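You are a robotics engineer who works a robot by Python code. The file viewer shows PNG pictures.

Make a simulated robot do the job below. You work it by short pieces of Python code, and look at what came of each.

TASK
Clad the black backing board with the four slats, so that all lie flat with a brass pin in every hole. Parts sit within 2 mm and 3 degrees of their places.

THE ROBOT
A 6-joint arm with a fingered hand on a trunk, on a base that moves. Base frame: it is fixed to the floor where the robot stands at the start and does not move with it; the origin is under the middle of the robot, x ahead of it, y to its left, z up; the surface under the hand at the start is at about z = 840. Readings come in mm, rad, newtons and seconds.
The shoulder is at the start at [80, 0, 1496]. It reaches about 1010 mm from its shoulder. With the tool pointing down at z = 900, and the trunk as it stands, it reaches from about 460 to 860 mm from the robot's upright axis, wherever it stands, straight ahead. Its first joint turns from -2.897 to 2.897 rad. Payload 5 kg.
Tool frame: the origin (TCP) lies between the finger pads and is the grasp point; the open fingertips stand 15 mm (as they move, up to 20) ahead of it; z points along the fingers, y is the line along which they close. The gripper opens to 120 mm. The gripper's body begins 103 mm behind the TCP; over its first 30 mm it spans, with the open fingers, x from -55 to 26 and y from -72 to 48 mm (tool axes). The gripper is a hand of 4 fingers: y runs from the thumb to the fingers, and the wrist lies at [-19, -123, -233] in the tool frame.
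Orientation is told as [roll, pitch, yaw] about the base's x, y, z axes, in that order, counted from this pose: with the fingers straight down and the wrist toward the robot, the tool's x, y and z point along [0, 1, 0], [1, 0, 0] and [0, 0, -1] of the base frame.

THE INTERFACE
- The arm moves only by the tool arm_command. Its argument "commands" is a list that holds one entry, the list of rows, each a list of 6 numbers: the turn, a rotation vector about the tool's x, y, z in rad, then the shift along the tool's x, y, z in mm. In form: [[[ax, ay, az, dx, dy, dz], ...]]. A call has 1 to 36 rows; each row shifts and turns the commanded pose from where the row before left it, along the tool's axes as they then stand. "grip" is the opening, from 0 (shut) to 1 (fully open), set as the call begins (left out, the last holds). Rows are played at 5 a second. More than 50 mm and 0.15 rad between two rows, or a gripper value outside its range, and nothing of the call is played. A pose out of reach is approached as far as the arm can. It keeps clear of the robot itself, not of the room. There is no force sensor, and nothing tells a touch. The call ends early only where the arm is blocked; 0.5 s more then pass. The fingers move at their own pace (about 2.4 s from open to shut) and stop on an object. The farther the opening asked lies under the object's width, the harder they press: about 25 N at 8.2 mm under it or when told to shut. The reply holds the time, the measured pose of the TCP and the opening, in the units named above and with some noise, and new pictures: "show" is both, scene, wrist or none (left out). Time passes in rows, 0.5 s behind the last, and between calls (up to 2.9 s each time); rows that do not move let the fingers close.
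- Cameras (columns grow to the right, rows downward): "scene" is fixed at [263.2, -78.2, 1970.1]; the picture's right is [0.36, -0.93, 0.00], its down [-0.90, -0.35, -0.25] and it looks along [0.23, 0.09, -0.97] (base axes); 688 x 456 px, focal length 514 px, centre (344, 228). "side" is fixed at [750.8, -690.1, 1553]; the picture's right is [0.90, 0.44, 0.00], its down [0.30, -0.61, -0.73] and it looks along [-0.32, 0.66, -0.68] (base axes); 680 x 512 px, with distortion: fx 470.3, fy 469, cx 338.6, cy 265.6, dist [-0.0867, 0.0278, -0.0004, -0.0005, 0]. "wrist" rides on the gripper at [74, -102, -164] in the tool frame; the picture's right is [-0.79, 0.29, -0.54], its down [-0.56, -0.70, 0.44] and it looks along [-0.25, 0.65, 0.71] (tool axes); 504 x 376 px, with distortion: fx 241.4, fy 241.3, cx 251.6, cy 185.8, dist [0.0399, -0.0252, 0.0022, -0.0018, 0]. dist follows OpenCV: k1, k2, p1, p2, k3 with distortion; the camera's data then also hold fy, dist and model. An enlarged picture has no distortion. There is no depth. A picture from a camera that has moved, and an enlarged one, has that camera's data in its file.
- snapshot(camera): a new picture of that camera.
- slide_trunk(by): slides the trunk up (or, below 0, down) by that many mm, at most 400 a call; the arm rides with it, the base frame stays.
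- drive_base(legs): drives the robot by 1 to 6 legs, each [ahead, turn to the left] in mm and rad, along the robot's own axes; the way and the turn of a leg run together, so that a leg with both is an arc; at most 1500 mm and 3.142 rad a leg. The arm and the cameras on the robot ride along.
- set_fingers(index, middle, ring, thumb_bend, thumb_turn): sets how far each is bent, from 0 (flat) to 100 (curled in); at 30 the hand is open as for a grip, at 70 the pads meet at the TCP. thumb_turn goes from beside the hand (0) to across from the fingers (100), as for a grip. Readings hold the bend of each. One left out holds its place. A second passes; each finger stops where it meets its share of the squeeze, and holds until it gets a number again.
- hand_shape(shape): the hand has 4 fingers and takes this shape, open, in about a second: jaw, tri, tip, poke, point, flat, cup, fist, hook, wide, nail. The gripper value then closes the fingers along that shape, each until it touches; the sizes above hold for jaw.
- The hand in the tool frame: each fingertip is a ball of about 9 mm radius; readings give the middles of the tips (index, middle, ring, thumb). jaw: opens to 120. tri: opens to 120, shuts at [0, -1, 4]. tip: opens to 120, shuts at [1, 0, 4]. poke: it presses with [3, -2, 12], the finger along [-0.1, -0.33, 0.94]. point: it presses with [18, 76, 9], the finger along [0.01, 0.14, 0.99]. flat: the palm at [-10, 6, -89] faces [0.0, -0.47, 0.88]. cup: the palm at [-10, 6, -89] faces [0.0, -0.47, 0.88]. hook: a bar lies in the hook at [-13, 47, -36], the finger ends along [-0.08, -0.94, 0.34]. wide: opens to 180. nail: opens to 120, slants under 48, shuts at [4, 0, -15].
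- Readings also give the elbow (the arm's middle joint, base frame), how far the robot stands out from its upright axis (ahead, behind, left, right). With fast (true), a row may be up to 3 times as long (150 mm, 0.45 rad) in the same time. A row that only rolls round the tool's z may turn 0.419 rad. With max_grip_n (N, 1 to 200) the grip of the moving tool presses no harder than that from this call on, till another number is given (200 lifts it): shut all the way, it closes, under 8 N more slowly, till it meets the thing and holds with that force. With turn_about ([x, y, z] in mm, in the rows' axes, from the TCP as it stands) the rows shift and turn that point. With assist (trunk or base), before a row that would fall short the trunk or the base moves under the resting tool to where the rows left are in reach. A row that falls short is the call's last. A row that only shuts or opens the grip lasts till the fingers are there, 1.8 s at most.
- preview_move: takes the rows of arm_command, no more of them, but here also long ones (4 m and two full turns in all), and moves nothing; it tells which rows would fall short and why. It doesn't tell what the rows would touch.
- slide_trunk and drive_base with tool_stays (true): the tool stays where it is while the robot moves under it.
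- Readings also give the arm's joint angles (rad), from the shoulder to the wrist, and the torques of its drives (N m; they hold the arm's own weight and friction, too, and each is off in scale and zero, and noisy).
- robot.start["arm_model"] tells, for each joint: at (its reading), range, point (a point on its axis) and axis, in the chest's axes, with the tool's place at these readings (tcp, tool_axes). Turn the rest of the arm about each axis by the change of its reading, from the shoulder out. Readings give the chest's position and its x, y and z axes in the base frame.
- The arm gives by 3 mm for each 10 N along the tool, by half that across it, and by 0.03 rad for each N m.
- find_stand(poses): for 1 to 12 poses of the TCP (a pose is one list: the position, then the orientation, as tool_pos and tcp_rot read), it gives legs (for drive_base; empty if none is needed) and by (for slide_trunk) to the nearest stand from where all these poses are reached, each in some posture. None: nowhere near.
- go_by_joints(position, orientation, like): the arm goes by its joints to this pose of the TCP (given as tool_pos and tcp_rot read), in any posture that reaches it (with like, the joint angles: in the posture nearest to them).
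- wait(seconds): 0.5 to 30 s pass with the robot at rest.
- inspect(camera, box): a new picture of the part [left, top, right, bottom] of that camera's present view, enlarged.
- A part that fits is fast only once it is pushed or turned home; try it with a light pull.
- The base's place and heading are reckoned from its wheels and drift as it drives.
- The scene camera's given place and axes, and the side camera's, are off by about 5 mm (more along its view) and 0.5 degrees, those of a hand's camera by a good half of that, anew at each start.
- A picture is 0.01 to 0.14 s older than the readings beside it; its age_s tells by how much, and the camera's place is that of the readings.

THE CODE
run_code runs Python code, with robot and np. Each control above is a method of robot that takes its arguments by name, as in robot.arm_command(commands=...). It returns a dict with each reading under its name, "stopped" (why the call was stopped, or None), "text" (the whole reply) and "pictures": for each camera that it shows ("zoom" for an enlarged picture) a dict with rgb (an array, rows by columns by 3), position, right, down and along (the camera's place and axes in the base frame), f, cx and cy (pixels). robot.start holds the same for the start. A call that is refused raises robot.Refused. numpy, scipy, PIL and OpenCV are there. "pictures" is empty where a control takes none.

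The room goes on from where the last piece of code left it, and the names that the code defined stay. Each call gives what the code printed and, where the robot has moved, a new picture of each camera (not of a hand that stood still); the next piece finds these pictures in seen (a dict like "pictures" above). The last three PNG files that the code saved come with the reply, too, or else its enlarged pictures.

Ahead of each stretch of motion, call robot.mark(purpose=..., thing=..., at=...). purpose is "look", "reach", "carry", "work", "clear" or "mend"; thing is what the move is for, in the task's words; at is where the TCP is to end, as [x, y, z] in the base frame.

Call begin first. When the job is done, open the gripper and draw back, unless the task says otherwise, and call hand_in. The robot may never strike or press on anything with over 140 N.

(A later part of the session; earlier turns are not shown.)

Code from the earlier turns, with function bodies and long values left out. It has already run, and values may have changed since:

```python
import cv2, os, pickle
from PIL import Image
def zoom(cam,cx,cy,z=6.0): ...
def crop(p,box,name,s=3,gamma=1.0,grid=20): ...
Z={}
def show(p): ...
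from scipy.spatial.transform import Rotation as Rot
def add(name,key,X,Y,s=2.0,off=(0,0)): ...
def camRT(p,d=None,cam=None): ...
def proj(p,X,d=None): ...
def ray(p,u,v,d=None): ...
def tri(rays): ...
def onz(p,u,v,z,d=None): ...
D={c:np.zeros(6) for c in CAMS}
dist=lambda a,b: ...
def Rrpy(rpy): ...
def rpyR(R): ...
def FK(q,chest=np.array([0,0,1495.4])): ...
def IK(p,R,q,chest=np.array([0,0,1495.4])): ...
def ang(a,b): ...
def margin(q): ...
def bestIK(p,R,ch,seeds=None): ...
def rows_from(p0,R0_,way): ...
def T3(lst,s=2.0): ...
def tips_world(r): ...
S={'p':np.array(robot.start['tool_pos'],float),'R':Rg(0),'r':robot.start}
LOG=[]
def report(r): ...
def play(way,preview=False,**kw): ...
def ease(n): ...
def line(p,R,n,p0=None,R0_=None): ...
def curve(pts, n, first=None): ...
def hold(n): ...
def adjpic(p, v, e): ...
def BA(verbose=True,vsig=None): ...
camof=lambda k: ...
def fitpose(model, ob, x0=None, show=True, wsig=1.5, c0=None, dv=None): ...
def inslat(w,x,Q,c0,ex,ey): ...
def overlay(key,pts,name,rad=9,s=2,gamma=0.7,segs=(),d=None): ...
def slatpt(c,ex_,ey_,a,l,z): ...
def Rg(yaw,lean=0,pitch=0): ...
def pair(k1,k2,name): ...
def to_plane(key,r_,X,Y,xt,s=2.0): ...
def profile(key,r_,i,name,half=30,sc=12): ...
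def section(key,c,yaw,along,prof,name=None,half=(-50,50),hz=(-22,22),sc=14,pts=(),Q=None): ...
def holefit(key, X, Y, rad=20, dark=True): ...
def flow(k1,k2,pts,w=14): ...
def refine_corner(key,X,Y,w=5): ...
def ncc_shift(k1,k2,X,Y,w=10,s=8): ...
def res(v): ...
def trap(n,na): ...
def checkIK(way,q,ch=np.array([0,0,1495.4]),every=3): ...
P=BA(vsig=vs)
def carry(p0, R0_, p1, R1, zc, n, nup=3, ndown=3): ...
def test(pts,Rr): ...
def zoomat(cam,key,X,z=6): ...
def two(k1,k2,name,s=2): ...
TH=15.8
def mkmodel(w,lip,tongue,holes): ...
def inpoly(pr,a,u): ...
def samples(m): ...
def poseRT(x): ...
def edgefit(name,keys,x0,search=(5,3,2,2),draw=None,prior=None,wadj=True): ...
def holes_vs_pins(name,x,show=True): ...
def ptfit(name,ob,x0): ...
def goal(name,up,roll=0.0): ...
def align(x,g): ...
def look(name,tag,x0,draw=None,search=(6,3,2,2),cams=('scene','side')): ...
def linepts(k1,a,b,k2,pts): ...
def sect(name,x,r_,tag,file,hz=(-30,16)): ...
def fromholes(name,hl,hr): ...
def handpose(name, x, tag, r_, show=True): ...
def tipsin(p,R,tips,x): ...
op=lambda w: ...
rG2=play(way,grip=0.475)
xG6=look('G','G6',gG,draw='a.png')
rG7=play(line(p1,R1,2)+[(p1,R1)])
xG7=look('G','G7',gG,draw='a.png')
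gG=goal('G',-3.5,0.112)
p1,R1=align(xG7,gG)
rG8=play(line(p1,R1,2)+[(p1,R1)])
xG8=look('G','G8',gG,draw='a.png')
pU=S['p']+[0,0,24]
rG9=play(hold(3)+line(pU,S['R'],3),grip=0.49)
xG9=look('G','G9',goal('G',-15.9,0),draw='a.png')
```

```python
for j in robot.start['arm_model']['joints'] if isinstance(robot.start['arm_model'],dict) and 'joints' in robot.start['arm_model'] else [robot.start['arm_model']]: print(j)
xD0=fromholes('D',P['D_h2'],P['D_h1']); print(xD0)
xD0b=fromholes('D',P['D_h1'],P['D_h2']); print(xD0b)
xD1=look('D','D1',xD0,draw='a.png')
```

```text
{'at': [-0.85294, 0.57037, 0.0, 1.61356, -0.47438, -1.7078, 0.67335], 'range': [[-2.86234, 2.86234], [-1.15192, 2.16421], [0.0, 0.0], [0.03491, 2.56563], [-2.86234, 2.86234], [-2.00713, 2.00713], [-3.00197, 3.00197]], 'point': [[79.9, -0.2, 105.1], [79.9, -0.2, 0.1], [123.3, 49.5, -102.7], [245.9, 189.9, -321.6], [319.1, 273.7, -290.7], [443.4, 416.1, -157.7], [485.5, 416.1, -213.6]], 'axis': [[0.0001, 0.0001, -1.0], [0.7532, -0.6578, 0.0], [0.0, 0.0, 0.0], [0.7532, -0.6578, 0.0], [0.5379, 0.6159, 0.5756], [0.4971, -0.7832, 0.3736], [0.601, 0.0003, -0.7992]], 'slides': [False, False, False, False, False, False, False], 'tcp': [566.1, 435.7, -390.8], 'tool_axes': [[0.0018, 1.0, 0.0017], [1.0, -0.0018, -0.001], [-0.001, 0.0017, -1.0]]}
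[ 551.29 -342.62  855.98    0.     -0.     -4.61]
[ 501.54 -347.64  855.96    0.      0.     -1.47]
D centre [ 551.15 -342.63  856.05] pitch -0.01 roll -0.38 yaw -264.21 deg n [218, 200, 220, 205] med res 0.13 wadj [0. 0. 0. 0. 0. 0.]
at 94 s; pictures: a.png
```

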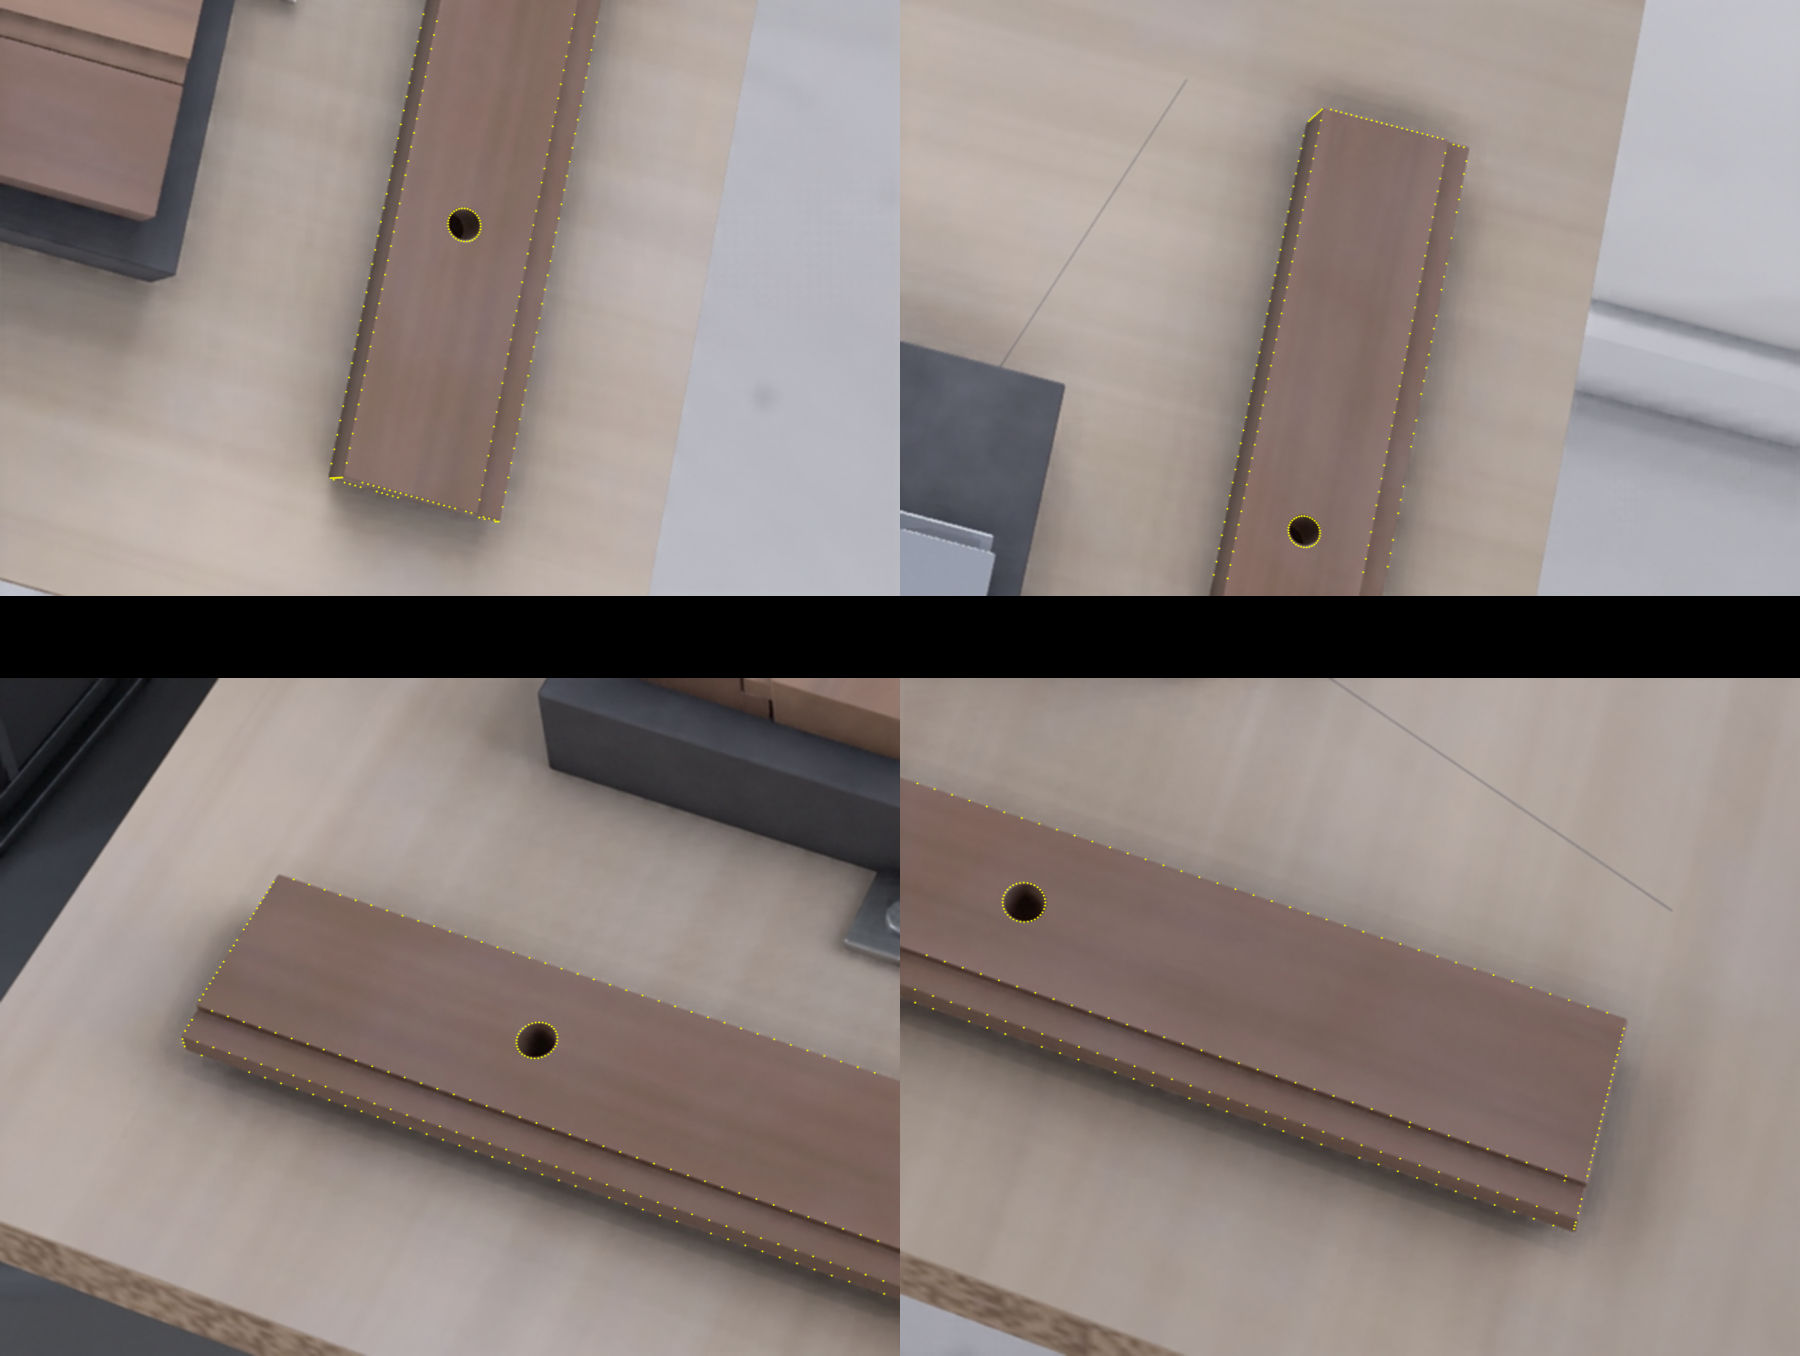

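```python
xD=xD1.copy(); xD[3:5]=0; xD[5]+=2*np.pi
Q,t=poseRT(xD)
print('board edge in D frame',(P['bc_FR']-t)@Q,(P['bb_NR']-t)@Q)
for lean in (0.0,0.05,0.1):
  RD=Rg(xD[5]+0.045,lean,0.06)
  pD=slatpt(t,Q[:,0],Q[:,1],-3,5,855.5)
  for dx,dy,dz in ((0,0,0),(0,0,-50),(0,0,-80),(0,0,-100),(0,0,-130),(0,0,-160),(40,0,0),(80,0,0),(120,0,0)):
    ch=np.array([dx,dy,1495.4+dz]); out=[]
    for up in (0,25,60):
        q,e=bestIK(pD+[0,0,up],RD,ch); out.append('el %.2f j5 %.2f j6 %.2f j7 %.2f e %.0f'%(q[3],q[4],q[5],q[6],e))
    print(lean,dx,dz,' | '.join(out))
```

```text
board edge in D frame [ 76.95 -64.66  14.03] [ 76.6  131.12 -15.59]
0.0 0 0 el 0.21 j5 0.36 j6 -1.61 j7 -2.50 e 41 | el 0.21 j5 0.36 j6 -1.65 j7 -2.48 e 32 | el 0.21 j5 0.36 j6 -1.72 j7 -2.46 e 19
0.0 0 -50 el 0.21 j5 0.36 j6 -1.70 j7 -2.47 e 23 | el 0.21 j5 0.36 j6 -1.75 j7 -2.46 e 14 | el 0.21 j5 0.37 j6 -1.81 j7 -2.44 e 3
0.0 0 -80 el 0.21 j5 0.36 j6 -1.75 j7 -2.45 e 13 | el 0.21 j5 0.37 j6 -1.80 j7 -2.44 e 5 | el 0.48 j5 0.39 j6 -1.99 j7 -2.36 e 0
0.0 0 -100 el 0.21 j5 0.37 j6 -1.79 j7 -2.44 e 6 | el 0.32 j5 0.38 j6 -1.89 j7 -2.41 e 0 | el 0.59 j5 0.41 j6 -2.07 j7 -2.33 e 0
0.0 0 -130 el 0.39 j5 0.38 j6 -1.93 j7 -2.39 e 0 | el 0.57 j5 0.40 j6 -2.05 j7 -2.33 e 0 | el 0.71 j5 0.43 j6 -2.16 j7 -2.28 e 0
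0.0 0 -160 el 0.59 j5 0.41 j6 -2.07 j7 -2.33 e 0 | el 0.69 j5 0.43 j6 -2.15 j7 -2.28 e 0 | el 0.79 j5 0.46 j6 -2.24 j7 -2.23 e 0
0.0 40 0 el 0.21 j5 0.34 j6 -1.64 j7 -2.53 e 22 | el 0.21 j5 0.34 j6 -1.69 j7 -2.52 e 12 | el 0.27 j5 0.34 j6 -1.79 j7 -2.49 e 0
0.0 80 0 el 0.21 j5 0.31 j6 -1.68 j7 -2.57 e 4 | el 0.50 j5 0.33 j6 -1.86 j7 -2.51 e 0 | el 0.73 j5 0.35 j6 -2.02 j7 -2.45 e 0
0.0 120 0 el 0.63 j5 0.30 j6 -1.90 j7 -2.54 e 0 | el 0.78 j5 0.32 j6 -2.01 j7 -2.51 e 0 | el 0.93 j5 0.34 j6 -2.13 j7 -2.46 e 0
0.05 0 0 el 0.21 j5 0.33 j6 -1.58 j7 -2.48 e 33 | el 0.21 j5 0.33 j6 -1.63 j7 -2.47 e 24 | el 0.21 j5 0.34 j6 -1.69 j7 -2.45 e 11
0.05 0 -50 el 0.21 j5 0.34 j6 -1.67 j7 -2.46 e 15 | el 0.21 j5 0.34 j6 -1.72 j7 -2.45 e 6 | el 0.46 j5 0.35 j6 -1.90 j7 -2.38 e 0
0.05 0 -80 el 0.21 j5 0.34 j6 -1.73 j7 -2.44 e 5 | el 0.41 j5 0.35 j6 -1.87 j7 -2.39 e 0 | el 0.64 j5 0.37 j6 -2.03 j7 -2.33 e 0
0.05 0 -100 el 0.35 j5 0.35 j6 -1.84 j7 -2.41 e 0 | el 0.56 j5 0.36 j6 -1.97 j7 -2.35 e 0 | el 0.72 j5 0.39 j6 -2.09 j7 -2.30 e 0
0.05 0 -130 el 0.59 j5 0.37 j6 -1.99 j7 -2.34 e 0 | el 0.70 j5 0.38 j6 -2.08 j7 -2.31 e 0 | el 0.81 j5 0.41 j6 -2.18 j7 -2.26 e 0
0.05 0 -160 el 0.72 j5 0.39 j6 -2.09 j7 -2.30 e 0 | el 0.80 j5 0.41 j6 -2.16 j7 -2.27 e 0 | el 0.88 j5 0.43 j6 -2.25 j7 -2.22 e 0
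0.05 40 0 el 0.21 j5 0.31 j6 -1.62 j7 -2.52 e 14 | el 0.21 j5 0.32 j6 -1.66 j7 -2.51 e 4 | el 0.56 j5 0.33 j6 -1.89 j7 -2.43 e 0
0.05 80 0 el 0.46 j5 0.30 j6 -1.77 j7 -2.52 e 0 | el 0.66 j5 0.31 j6 -1.90 j7 -2.47 e 0 | el 0.84 j5 0.33 j6 -2.03 j7 -2.43 e 0
0.05 120 0 el 0.76 j5 0.29 j6 -1.92 j7 -2.52 e 0 | el 0.88 j5 0.30 j6 -2.02 j7 -2.49 e 0 | el 1.02 j5 0.32 j6 -2.13 j7 -2.45 e 0
0.1 0 0 el 0.21 j5 0.31 j6 -1.55 j7 -2.47 e 25 | el 0.21 j5 0.31 j6 -1.60 j7 -2.46 e 16 | el 0.21 j5 0.31 j6 -1.67 j7 -2.44 e 3
0.1 0 -50 el 0.21 j5 0.31 j6 -1.65 j7 -2.45 e 7 | el 0.35 j5 0.32 j6 -1.77 j7 -2.41 e 0 | el 0.63 j5 0.33 j6 -1.95 j7 -2.35 e 0
0.1 0 -80 el 0.42 j5 0.32 j6 -1.81 j7 -2.40 e 0 | el 0.60 j5 0.33 j6 -1.93 j7 -2.35 e 0 | el 0.75 j5 0.35 j6 -2.05 j7 -2.31 e 0
0.1 0 -100 el 0.57 j5 0.33 j6 -1.91 j7 -2.36 e 0 | el 0.70 j5 0.34 j6 -2.00 j7 -2.33 e 0 | el 0.82 j5 0.36 j6 -2.11 j7 -2.28 e 0
0.1 0 -130 el 0.72 j5 0.35 j6 -2.02 j7 -2.32 e 0 | el 0.80 j5 0.36 j6 -2.10 j7 -2.29 e 0 | el 0.90 j5 0.38 j6 -2.19 j7 -2.25 e 0
0.1 0 -160 el 0.82 j5 0.36 j6 -2.11 j7 -2.28 e 0 | el 0.89 j5 0.38 j6 -2.17 j7 -2.25 e 0 | el 0.96 j5 0.41 j6 -2.26 j7 -2.21 e 0
0.1 40 0 el 0.21 j5 0.29 j6 -1.59 j7 -2.50 e 6 | el 0.44 j5 0.30 j6 -1.75 j7 -2.46 e 0 | el 0.70 j5 0.31 j6 -1.92 j7 -2.40 e 0
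0.1 80 0 el 0.63 j5 0.28 j6 -1.82 j7 -2.48 e 0 | el 0.78 j5 0.29 j6 -1.92 j7 -2.45 e 0 | el 0.93 j5 0.31 j6 -2.04 j7 -2.41 e 0
0.1 120 0 el 0.86 j5 0.27 j6 -1.93 j7 -2.50 e 0 | el 0.97 j5 0.28 j6 -2.02 j7 -2.48 e 0 | el 1.09 j5 0.29 j6 -2.12 j7 -2.44 e 0
at 94 s; pictures: none, as the robot has not moved
```

```python
Rm=Rrpy(rG2['tcp_rot']); pm=np.array(rG2['tool_pos'])
def totool(u,v,xt,key='s_G2'):
    C,w=ray(Z[key],u/2+.25,v/2+.25,D['side']); Cl=Rm.T@(C-pm); wl=Rm.T@w
    return Cl+wl*(xt-Cl[0])/wl[0]
for nm,u,v,xt in (('ring DIP',895,652,-46),('ring DIP rim',938,655,-46),('ring PIP',978,548,-48),('ring PIP rim',1025,548,-48),('mid back',1066,478,-14),('mid back2',1045,540,-22),('thumb IP',497,412,-10),('thumb IP rim',450,412,-10)):
    print(nm,totool(u,v,xt))
Q,t=poseRT(xD)
for lean,pitch,al,dy in ((0.015,0.06,5,0.045),(0.015,0.06,15,0.045),(0.015,0.06,25,0.045),(0.015,0.05,20,0.03)):
  RD=Rg(xD[5]+dy,lean,pitch)
  pD=slatpt(t,Q[:,0],Q[:,1],-3,al,855.5)
  print('--',lean,pitch,al,dy)
  for dz in (-80,-90,-100,-110,-120,-130,-140):
    ch=np.array([0,0,1495.4+dz]); q,e=bestIK(pD,RD,ch)
    print(dz,'el %.2f j5 %.2f j6 %.2f j7 %.2f e %.0f'%(q[3],q[4],q[5],q[6],e))
```

```text
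ring DIP [-46.    51.75 -14.3 ]
ring DIP rim [-46.    60.47 -16.68]
ring PIP [-48.    58.82 -46.94]
ring PIP rim [-48.    67.84 -50.18]
mid back [-14.    74.49 -47.41]
mid back2 [-22.    74.69 -36.22]
thumb IP [-10.   -45.45 -20.76]
thumb IP rim [-10.   -55.31 -17.34]
-- 0.015 0.06 5 0.045
-80 el 0.21 j5 0.36 j6 -1.75 j7 -2.45 e 10
-90 el 0.21 j5 0.36 j6 -1.77 j7 -2.45 e 7
-100 el 0.21 j5 0.36 j6 -1.78 j7 -2.44 e 4
-110 el 0.21 j5 0.36 j6 -1.80 j7 -2.43 e 1
-120 el 0.37 j5 0.37 j6 -1.90 j7 -2.40 e 0
-130 el 0.47 j5 0.38 j6 -1.96 j7 -2.37 e 0
-140 el 0.53 j5 0.39 j6 -2.00 j7 -2.35 e 0
-- 0.015 0.06 15 0.045
-80 el 0.21 j5 0.35 j6 -1.76 j7 -2.46 e 6
-90 el 0.21 j5 0.35 j6 -1.78 j7 -2.45 e 3
-100 el 0.30 j5 0.36 j6 -1.84 j7 -2.43 e 0
-110 el 0.43 j5 0.37 j6 -1.92 j7 -2.40 e 0
-120 el 0.51 j5 0.37 j6 -1.97 j7 -2.38 e 0
-130 el 0.57 j5 0.38 j6 -2.01 j7 -2.36 e 0
-140 el 0.63 j5 0.39 j6 -2.05 j7 -2.34 e 0
-- 0.015 0.06 25 0.045
-80 el 0.21 j5 0.35 j6 -1.77 j7 -2.47 e 1
-90 el 0.38 j5 0.35 j6 -1.87 j7 -2.43 e 0
-100 el 0.48 j5 0.36 j6 -1.93 j7 -2.41 e 0
-110 el 0.55 j5 0.37 j6 -1.98 j7 -2.39 e 0
-120 el 0.61 j5 0.38 j6 -2.02 j7 -2.37 e 0
-130 el 0.66 j5 0.38 j6 -2.06 j7 -2.35 e 0
-140 el 0.70 j5 0.39 j6 -2.09 j7 -2.34 e 0
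-- 0.015 0.05 20 0.03
-80 el 0.21 j5 0.36 j6 -1.76 j7 -2.46 e 2
-90 el 0.35 j5 0.37 j6 -1.84 j7 -2.43 e 0
-100 el 0.46 j5 0.38 j6 -1.91 j7 -2.40 e 0
-110 el 0.54 j5 0.38 j6 -1.96 j7 -2.38 e 0
-120 el 0.60 j5 0.39 j6 -2.00 j7 -2.36 e 0
-130 el 0.65 j5 0.40 j6 -2.04 j7 -2.34 e 0
-140 el 0.69 j5 0.41 j6 -2.07 j7 -2.33 e 0
at 94 s; pictures: none, as the robot has not moved
```

```python
Q,t=poseRT(xD)
RD=Rg(xD[5]+0.04,0.015,0.06)
pD=slatpt(t,Q[:,0],Q[:,1],-3,16,855.6)
print(tipsin(pD,RD,op(56),xD)); print(tipsin(pD,RD,op(38),xD))
def swing(p0,R0_,p1,R1,n,bow=(0,0,0),rot_lag=1.0,zpow=1.0):
    ss=trap(n,4); rv=Rot.from_matrix(R0_.T@R1).as_rotvec(); way=[]
    for s_ in ss:
        p=p0+(p1-p0)*s_+np.array(bow)*np.sin(np.pi*s_); p[2]=p0[2]+(p1[2]-p0[2])*s_**zpow+bow[2]*np.sin(np.pi*s_)
        way.append((p,R0_@Rot.from_rotvec(rv*s_**rot_lag).as_matrix()))
    return way
H=110
way=swing(S['p'],S['R'],pD+[0,0,H],RD,16,bow=(15,-10,0))
checkIK(way,rG9['joint angles'],every=1)
r=play(way,preview=True)
for dz in (-8,-15,-25,10,20,30):
    print(dz); play(way+[(pD+[0,0,H+dz],RD)],preview=True)
```

```text
[[ 33.87  25.57  10.27]
 [ 34.73   3.64   8.75]
 [ 35.98 -18.86  11.8 ]
 [-40.44  14.74  11.92]]
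[[ 24.88  25.21  10.4 ]
 [ 25.74   3.28   8.88]
 [ 26.98 -19.22  11.93]
 [-31.44  15.1   11.78]]
0 [517.84 -81.19 918.67] [ 0.32  0.06  0.    1.86  0.24 -1.56 -0.43] 0.0
1 [520.09 -91.53 920.3 ] [ 0.35  0.08  0.    1.84  0.27 -1.58 -0.5 ] 0.0
2 [ 523.59 -107.9   922.89] [ 0.4   0.11  0.    1.8   0.33 -1.61 -0.62] 0.0
3 [ 528.15 -130.18  926.44] [ 0.46  0.17  0.    1.74  0.39 -1.65 -0.78] 0.0
4 [ 532.59 -153.94  930.28] [ 0.52  0.23  0.    1.66  0.45 -1.7  -0.93] 0.0
5 [ 536.34 -177.23  934.12] [ 0.56  0.3   0.    1.57  0.5  -1.76 -1.09] 0.0
6 [ 539.25 -199.97  937.96] [ 0.6   0.36  0.    1.48  0.53 -1.81 -1.24] 0.0
7 [ 541.23 -222.08  941.8 ] [ 0.63  0.43  0.    1.38  0.55 -1.85 -1.39] 0.0
8 [ 542.25 -243.56  945.64] [ 0.66  0.5   0.    1.27  0.56 -1.9  -1.53] 0.0
9 [ 542.35 -264.42  949.48] [ 0.68  0.58  0.    1.15  0.55 -1.94 -1.69] 0.0
10 [ 541.6  -284.73  953.31] [ 0.7   0.65  0.    1.03  0.53 -1.97 -1.84] 0.0
11 [ 540.17 -304.56  957.15] [ 0.72  0.73  0.    0.89  0.49 -1.98 -2.01] 0.0
12 [ 538.39 -322.61  960.71] [ 0.73  0.81  0.    0.74  0.45 -1.98 -2.16] 0.0
13 [ 536.91 -335.67  963.3 ] [ 0.73  0.87  0.    0.61  0.41 -1.97 -2.28] 0.0
14 [ 535.94 -343.86  964.93] [ 0.74  0.93  0.    0.51  0.38 -1.94 -2.36] 0.0
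15 [ 535.54 -347.23  965.6 ] [ 0.74  0.95  0.    0.45  0.37 -1.93 -2.39] 0.0
16 rows, max 0.1270307368585332 24.47051878520351
every row is in reach
fingertips at the last pose, as now bent (base frame): [[522.0, -311.0, 960.0], [544.0, -307.0, 959.0], [565.0, -304.0, 963.0], [541.0, -386.0, 962.0]]
-8
17 rows, max 0.1270307368585332 24.47051878520351
every row is in reach
fingertips at the last pose, as now bent (base frame): [[522.0, -311.0, 952.0], [544.0, -307.0, 951.0], [565.0, -304.0, 955.0], [541.0, -386.0, 954.0]]
-15
17 rows, max 0.1270307368585332 24.47051878520351
every row is in reach
fingertips at the last pose, as now bent (base frame): [[522.0, -311.0, 945.0], [544.0, -307.0, 944.0], [565.0, -304.0, 948.0], [541.0, -386.0, 947.0]]
-25
17 rows, max 0.1270307368585332 25.00000000000001
every row is in reach
fingertips at the last pose, as now bent (base frame): [[522.0, -311.0, 935.0], [544.0, -307.0, 934.0], [565.0, -304.0, 938.0], [541.0, -386.0, 937.0]]
10
17 rows, max 0.1270307368585332 24.47051878520351
every row is in reach
fingertips at the last pose, as now bent (base frame): [[522.0, -311.0, 970.0], [544.0, -307.0, 969.0], [565.0, -304.0, 973.0], [541.0, -386.0, 972.0]]
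20
17 rows, max 0.1270307368585332 24.47051878520351
would fall short: row 17 (row 17: joint 5 at its end (1 is at the shoulder); short by 5.0 mm and 0.0 rad; another posture of the arm reaches the last pose; with assist the robot looks for a place from which the rows are in reach)
fingertips at the last pose, as now bent (base frame): [[522.0, -311.0, 980.0], [544.0, -307.0, 979.0], [565.0, -304.0, 983.0], [541.0, -386.0, 982.0]]
30
17 rows, max 0.1270307368585332 30.00000000000001
would fall short: row 17 (row 17: joint 5 at its end (1 is at the shoulder); short by 15.0 mm and 0.0 rad; no clear posture reaches the last pose from here; it does with the tool turned by [-0.314, -0.419, 0.035] rad about the base axes; with assist the robot looks for a place from which the rows are in reach)
fingertips at the last pose, as now bent (base frame): [[522.0, -311.0, 990.0], [544.0, -307.0, 989.0], [565.0, -304.0, 993.0], [541.0, -386.0, 992.0]]
at 94 s; pictures: scene, wrist, side
```

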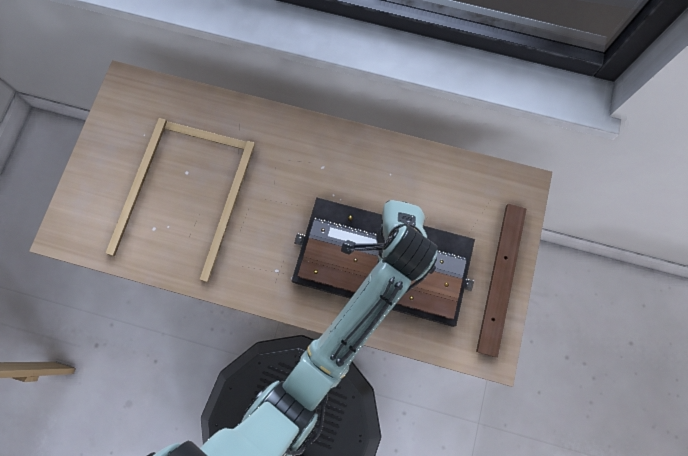

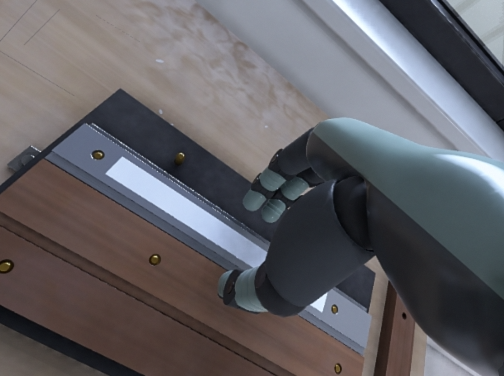

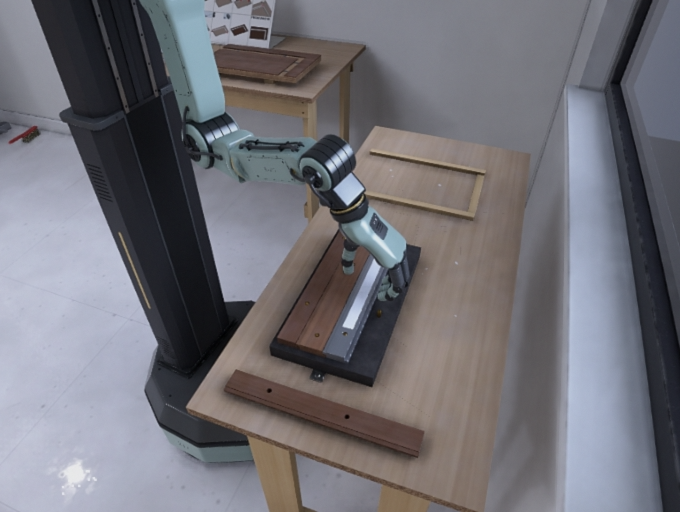

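```python
pD[2]=856.3
H=113
way=swing(S['p'],S['R'],pD+[0,0,H],RD,16,bow=(24,-20,0),zpow=1.3)
checkIK(way,rG9['joint angles'],every=2)
robot.mark(purpose='reach',thing='last slat (brown, at the right)',at=[float(v) for v in np.round(pD,0)])
rD2=play(way,grip=0.49)
print((tips_world(rD2)-xD[:3])@poseRT(xD)[0]+[0,0,TH])
```

```text
0 [518.24 -81.64 918.2 ] [ 0.32  0.06  0.    1.86  0.24 -1.56 -0.43] 0.0
2 [ 526.45 -111.08  920.66] [ 0.41  0.12  0.    1.78  0.33 -1.6  -0.63] 0.0
4 [ 539.12 -161.19  926.81] [ 0.52  0.25  0.    1.62  0.45 -1.69 -0.95] 0.0
6 [ 547.96 -209.65  934.57] [ 0.61  0.4   0.    1.42  0.53 -1.79 -1.26] 0.0
8 [ 550.96 -253.24  943.3 ] [ 0.66  0.54  0.    1.2   0.55 -1.87 -1.56] 0.0
10 [ 548.13 -291.97  952.8 ] [ 0.7   0.68  0.    0.96  0.52 -1.94 -1.86] 0.0
12 [ 541.24 -325.79  962.55] [ 0.73  0.83  0.    0.71  0.45 -1.97 -2.17] 0.0
14 [ 536.34 -344.3   968.36] [ 0.74  0.93  0.    0.52  0.38 -1.96 -2.35] 0.0
15 [ 535.54 -347.23  969.3 ] [ 0.74  0.95  0.    0.48  0.37 -1.95 -2.38] 0.0
t 97.5 stopped None pos [535.0, -348.6, 970.5] rot [0.06, 0.015, 1.714] w 56.4
  meas-cmd [-0.54 -1.37  1.2 ] mrad [-0.    0.    2.13]
  tips [[6.0, 38.2, 4.4], [-14.8, 39.4, 6.0], [-36.1, 39.3, -0.2], [-0.8, -38.6, 3.5]] bend [51.0, 50.0, 51.0, 52.0, 100.0]
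  q [0.74, 0.939, 0.0, 0.499, 0.374, -1.953, -2.384] tau [0.97, 31.69, 3.63, 10.49, 0.92, -1.38, -0.23] chest [0.3, -0.2, 1496.1] base [-5.1, -1.6, 0.006]
[[ 33.53  24.53 125.64]
 [ 35.56   3.93 122.78]
 [ 36.44 -17.69 127.69]
 [-42.9   14.46 127.29]]
at 97 s; pictures: scene, wrist, side
```

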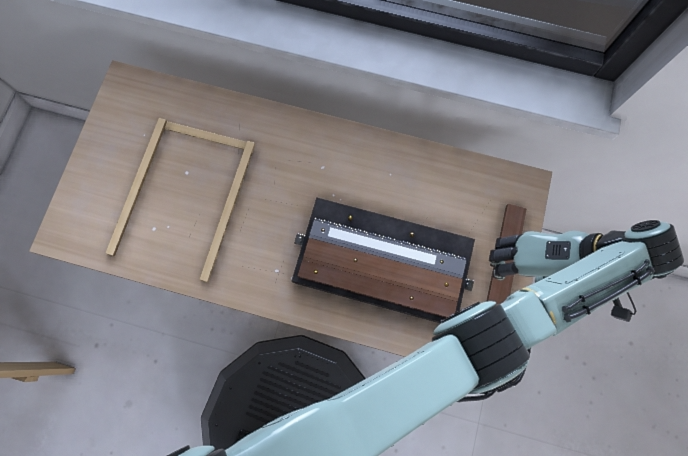

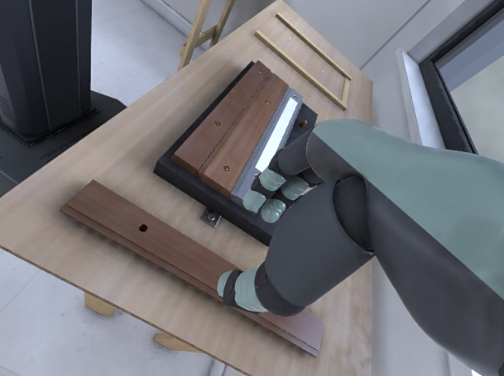

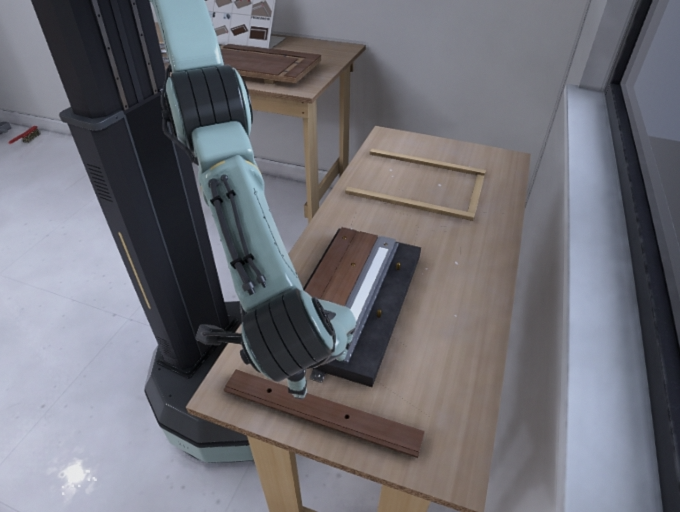

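```python
xG10=look('G','G10',goal('G',-15.9,0),draw='a.png'); holes_vs_pins('G',xG10)
tw=tips_world(rD2)
def drawtips(cam,key,tw,file,centre=None,r=9):
    zoomat(cam,key,tw.mean(0) if centre is None else centre,6)
    im=cv2.resize(Z[key]['rgb'],None,fx=2,fy=2,interpolation=cv2.INTER_CUBIC)
    C=camRT(Z[key],D[cam])[1]
    for w in tw:
        uv=proj(Z[key],w,D[cam])*2-0.5; rad=2*Z[key]['f']*r/np.linalg.norm(w-C)
        cv2.circle(im,tuple(np.round(uv).astype(int).tolist()),int(rad),(255,0,0),1,cv2.LINE_AA)
    Image.fromarray(im).save(file)
drawtips('scene','cD2',tw,'b.png'); drawtips('side','sD2',tw,'c.png')
```

```text
G centre [516.55 -85.8  886.56] pitch -0.17 roll -0.81 yaw 5.85 deg n [319, 319, 326, 204] med res 0.37 wadj [0. 0. 0. 0. 0. 0.]
 hole L bottom minus pin top: across 0.62 along 0.23 up -15.88
 hole R bottom minus pin top: across 0.63 along 0.57 up -15.05
at 97 s; pictures: a.png, b.png, c.png
```

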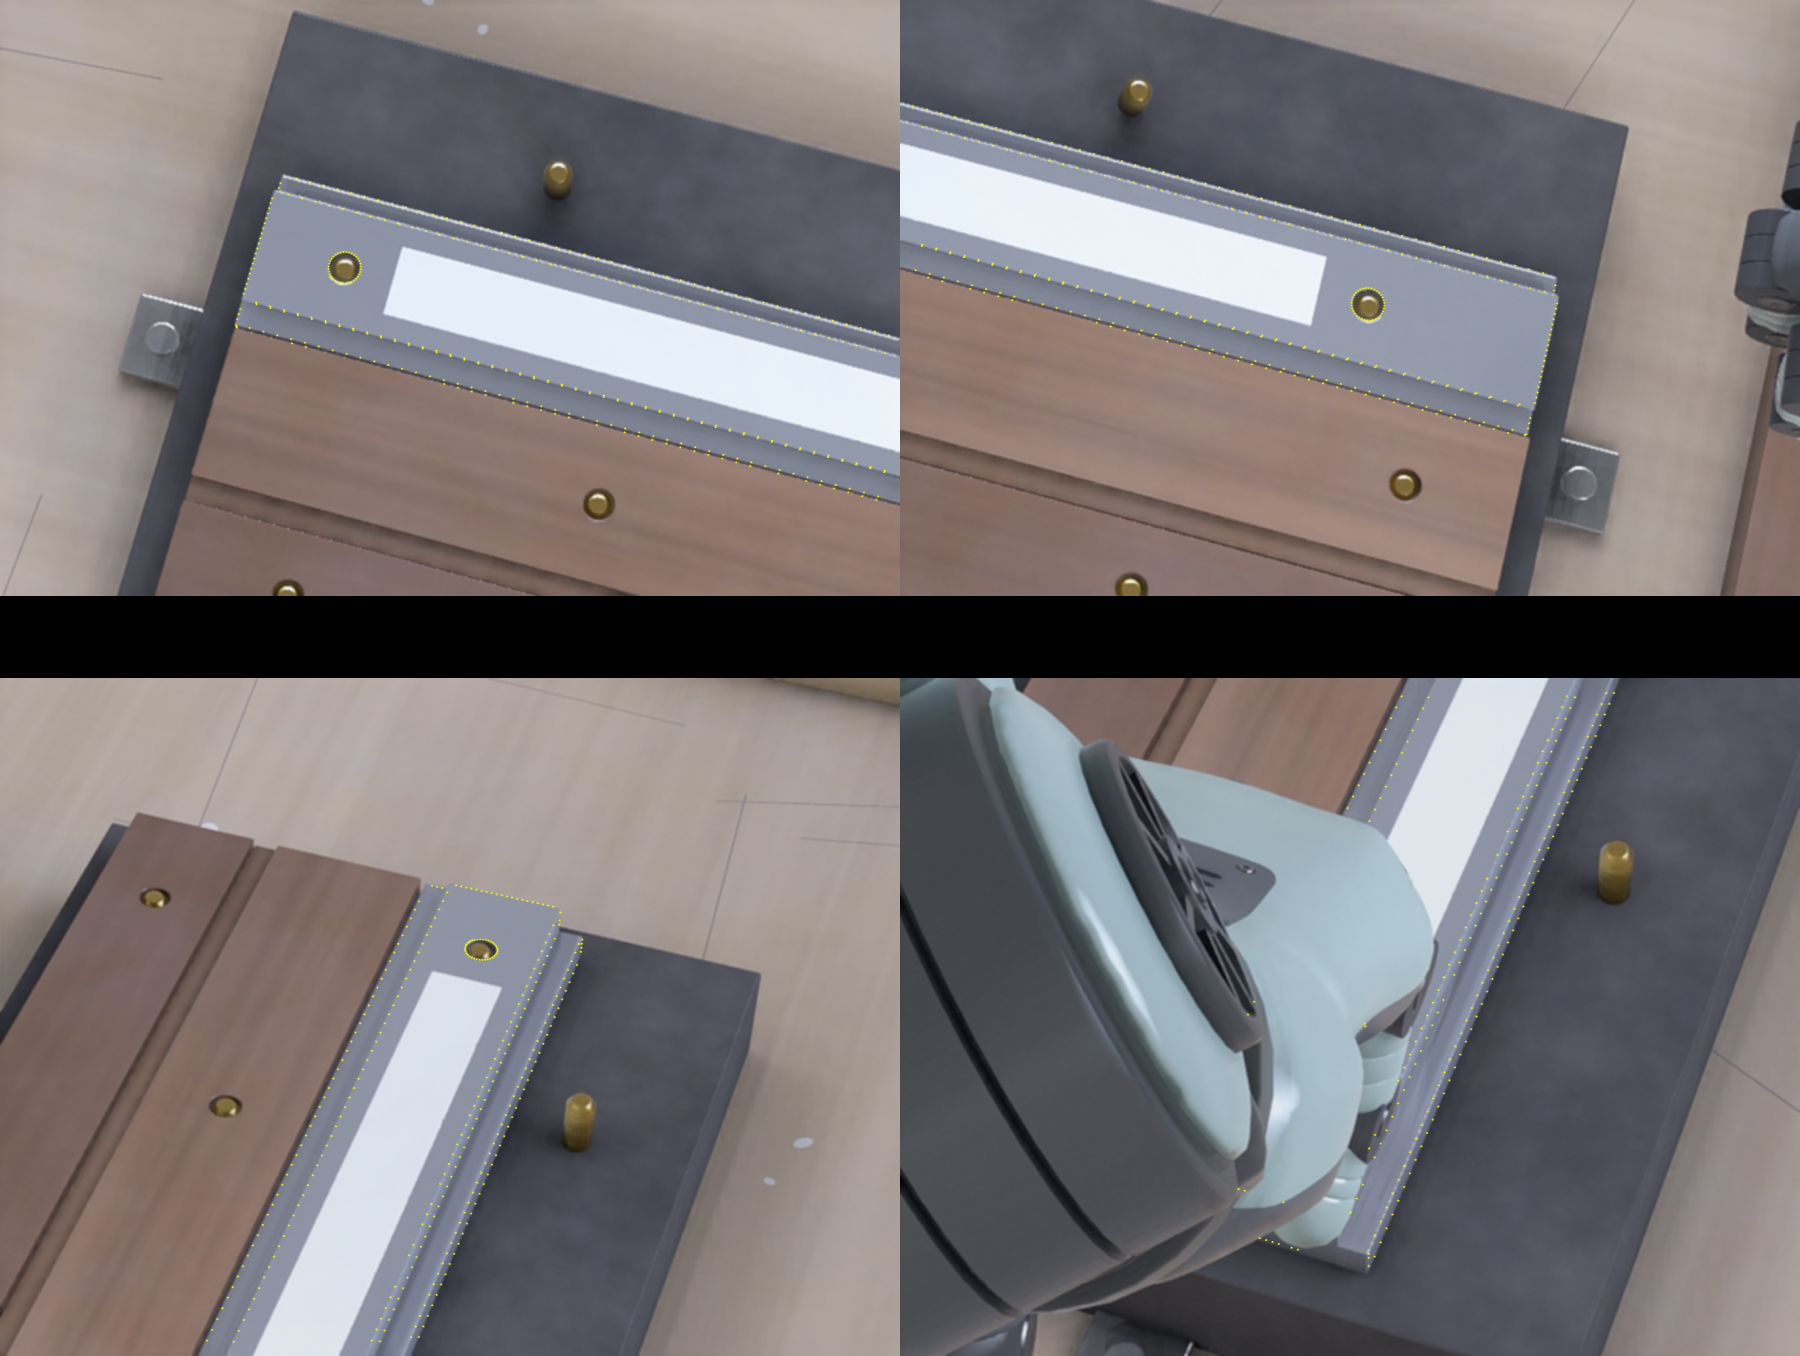

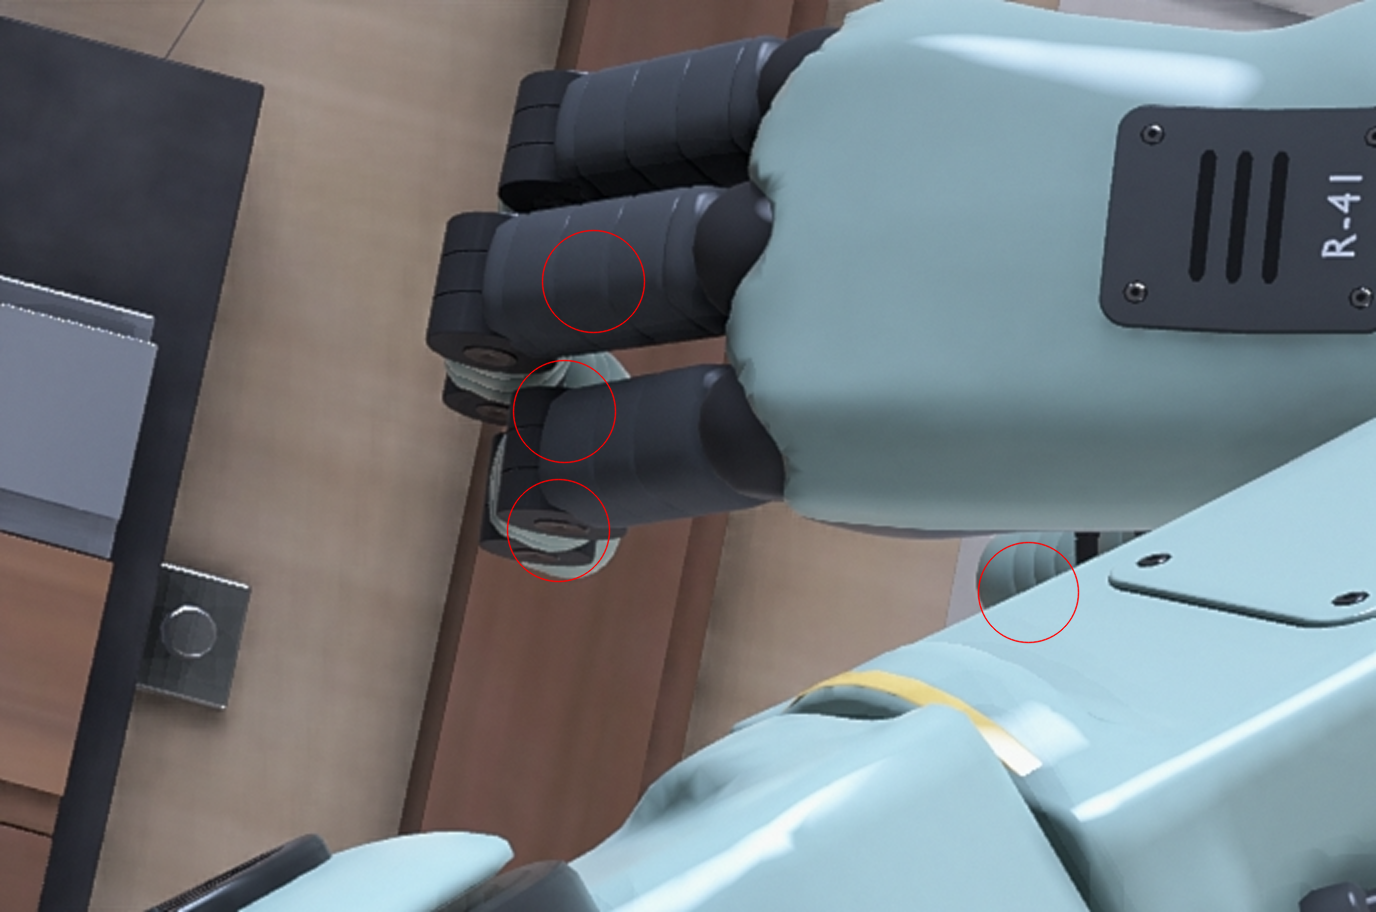

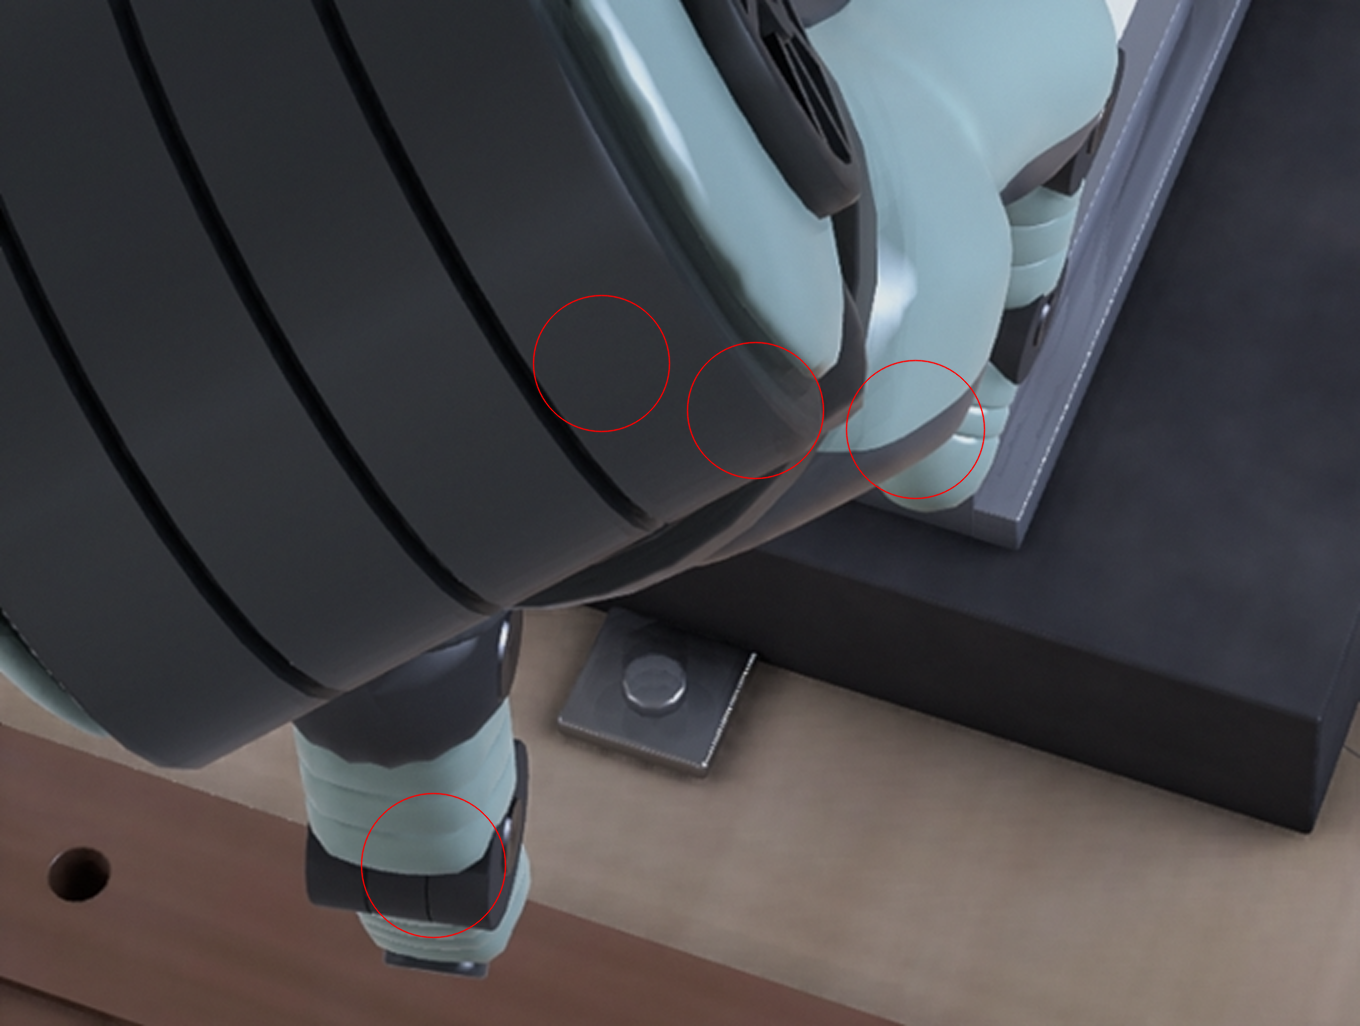

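```python
rD3=robot.slide_trunk(by=-105)
S['p']=S['p']+[0,0,rD3['chest position'][2]-rD2['chest position'][2]]; S['r']=rD3; LOG.append(rD3)
report(rD3)
print((tips_world(rD3)-xD[:3])@poseRT(xD)[0]+[0,0,TH])
```

```text
t 99.4 stopped None pos [535.7, -348.4, 865.2] rot [0.06, 0.015, 1.714] w 56.4
  meas-cmd [ 0.16 -1.17 -0.6 ] mrad [-0.    0.    2.13]
  tips [[6.0, 38.2, 4.4], [-14.8, 39.4, 6.0], [-36.1, 39.3, -0.2], [-0.8, -38.6, 3.5]] bend [51.0, 50.0, 51.0, 52.0, 100.0]
  q [0.74, 0.948, 0.0, 0.478, 0.37, -1.941, -2.388] tau [0.91, 32.39, 3.51, 9.6, 0.9, -1.17, -0.25] chest [0.1, 0.6, 1392.6] base [-5.1, -1.6, 0.006]
[[ 33.66  23.81  20.34]
 [ 35.68   3.21  17.48]
 [ 36.57 -18.4   22.39]
 [-42.77  13.74  21.99]]
at 99 s; pictures: scene, wrist, side
```

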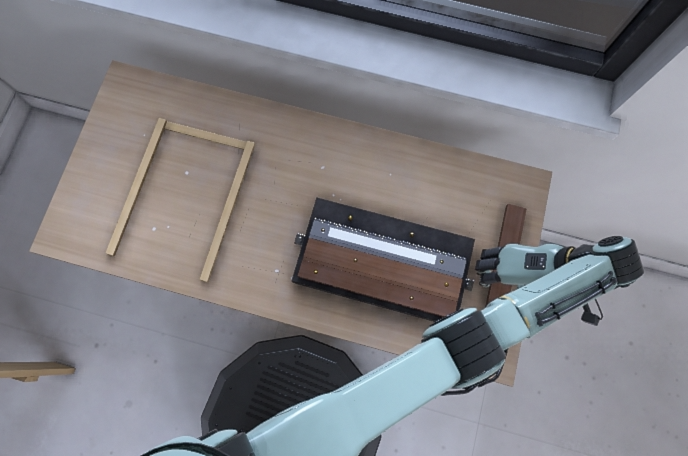

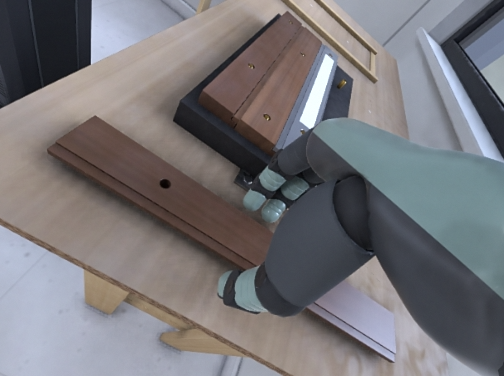

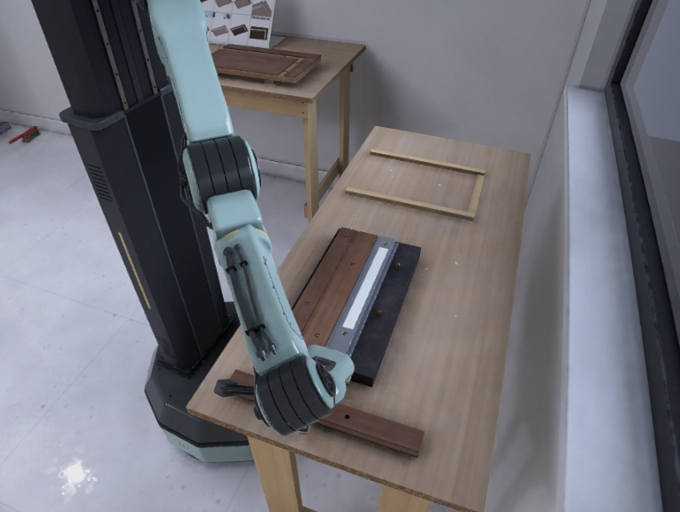

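```python
Q,t=poseRT(xD)
RD=Rg(xD[5]+0.038,0.008,0.06)
p1=S['p']+[0,0,856.2-865.2]+1.0*Q[:,0]
way=line(p1,RD,3)+[(p1,RD)]
rD4=play(way,grip=0.43)
print((tips_world(rD4)-xD[:3])@Q+[0,0,TH])
Z['wD4']=zoom('wrist',245,245,3)
Image.fromarray(cv2.resize(Z['wD4']['rgb'],None,fx=2,fy=2,interpolation=cv2.INTER_CUBIC)).save('c.png')
drawtips('side','sD4',tips_world(rD4),'b.png')
```

```text
t 100.4 stopped None pos [535.4, -345.4, 857.3] rot [0.062, 0.008, 1.714] w 51.4
  meas-cmd [-0.04  0.84  0.5 ] mrad [-0.28  1.98  4.11]
  tips [[8.3, 35.4, 4.5], [-13.6, 34.9, 4.7], [-36.9, 36.3, -0.3], [0.3, -35.7, 4.2]] bend [53.0, 53.0, 53.0, 53.0, 100.0]
  q [0.738, 0.976, 0.0, 0.396, 0.368, -1.897, -2.405] tau [1.7, 31.29, 2.94, 9.35, 0.86, -1.2, -0.26] chest [0.3, -0.8, 1391.1] base [-5.1, -1.6, 0.006]
[[ 33.81  26.    12.79]
 [ 34.22   4.15  11.24]
 [ 36.64 -19.33  14.77]
 [-36.89  15.01  13.16]]
at 100 s; pictures: scene, wrist, side, c.png, b.png
```

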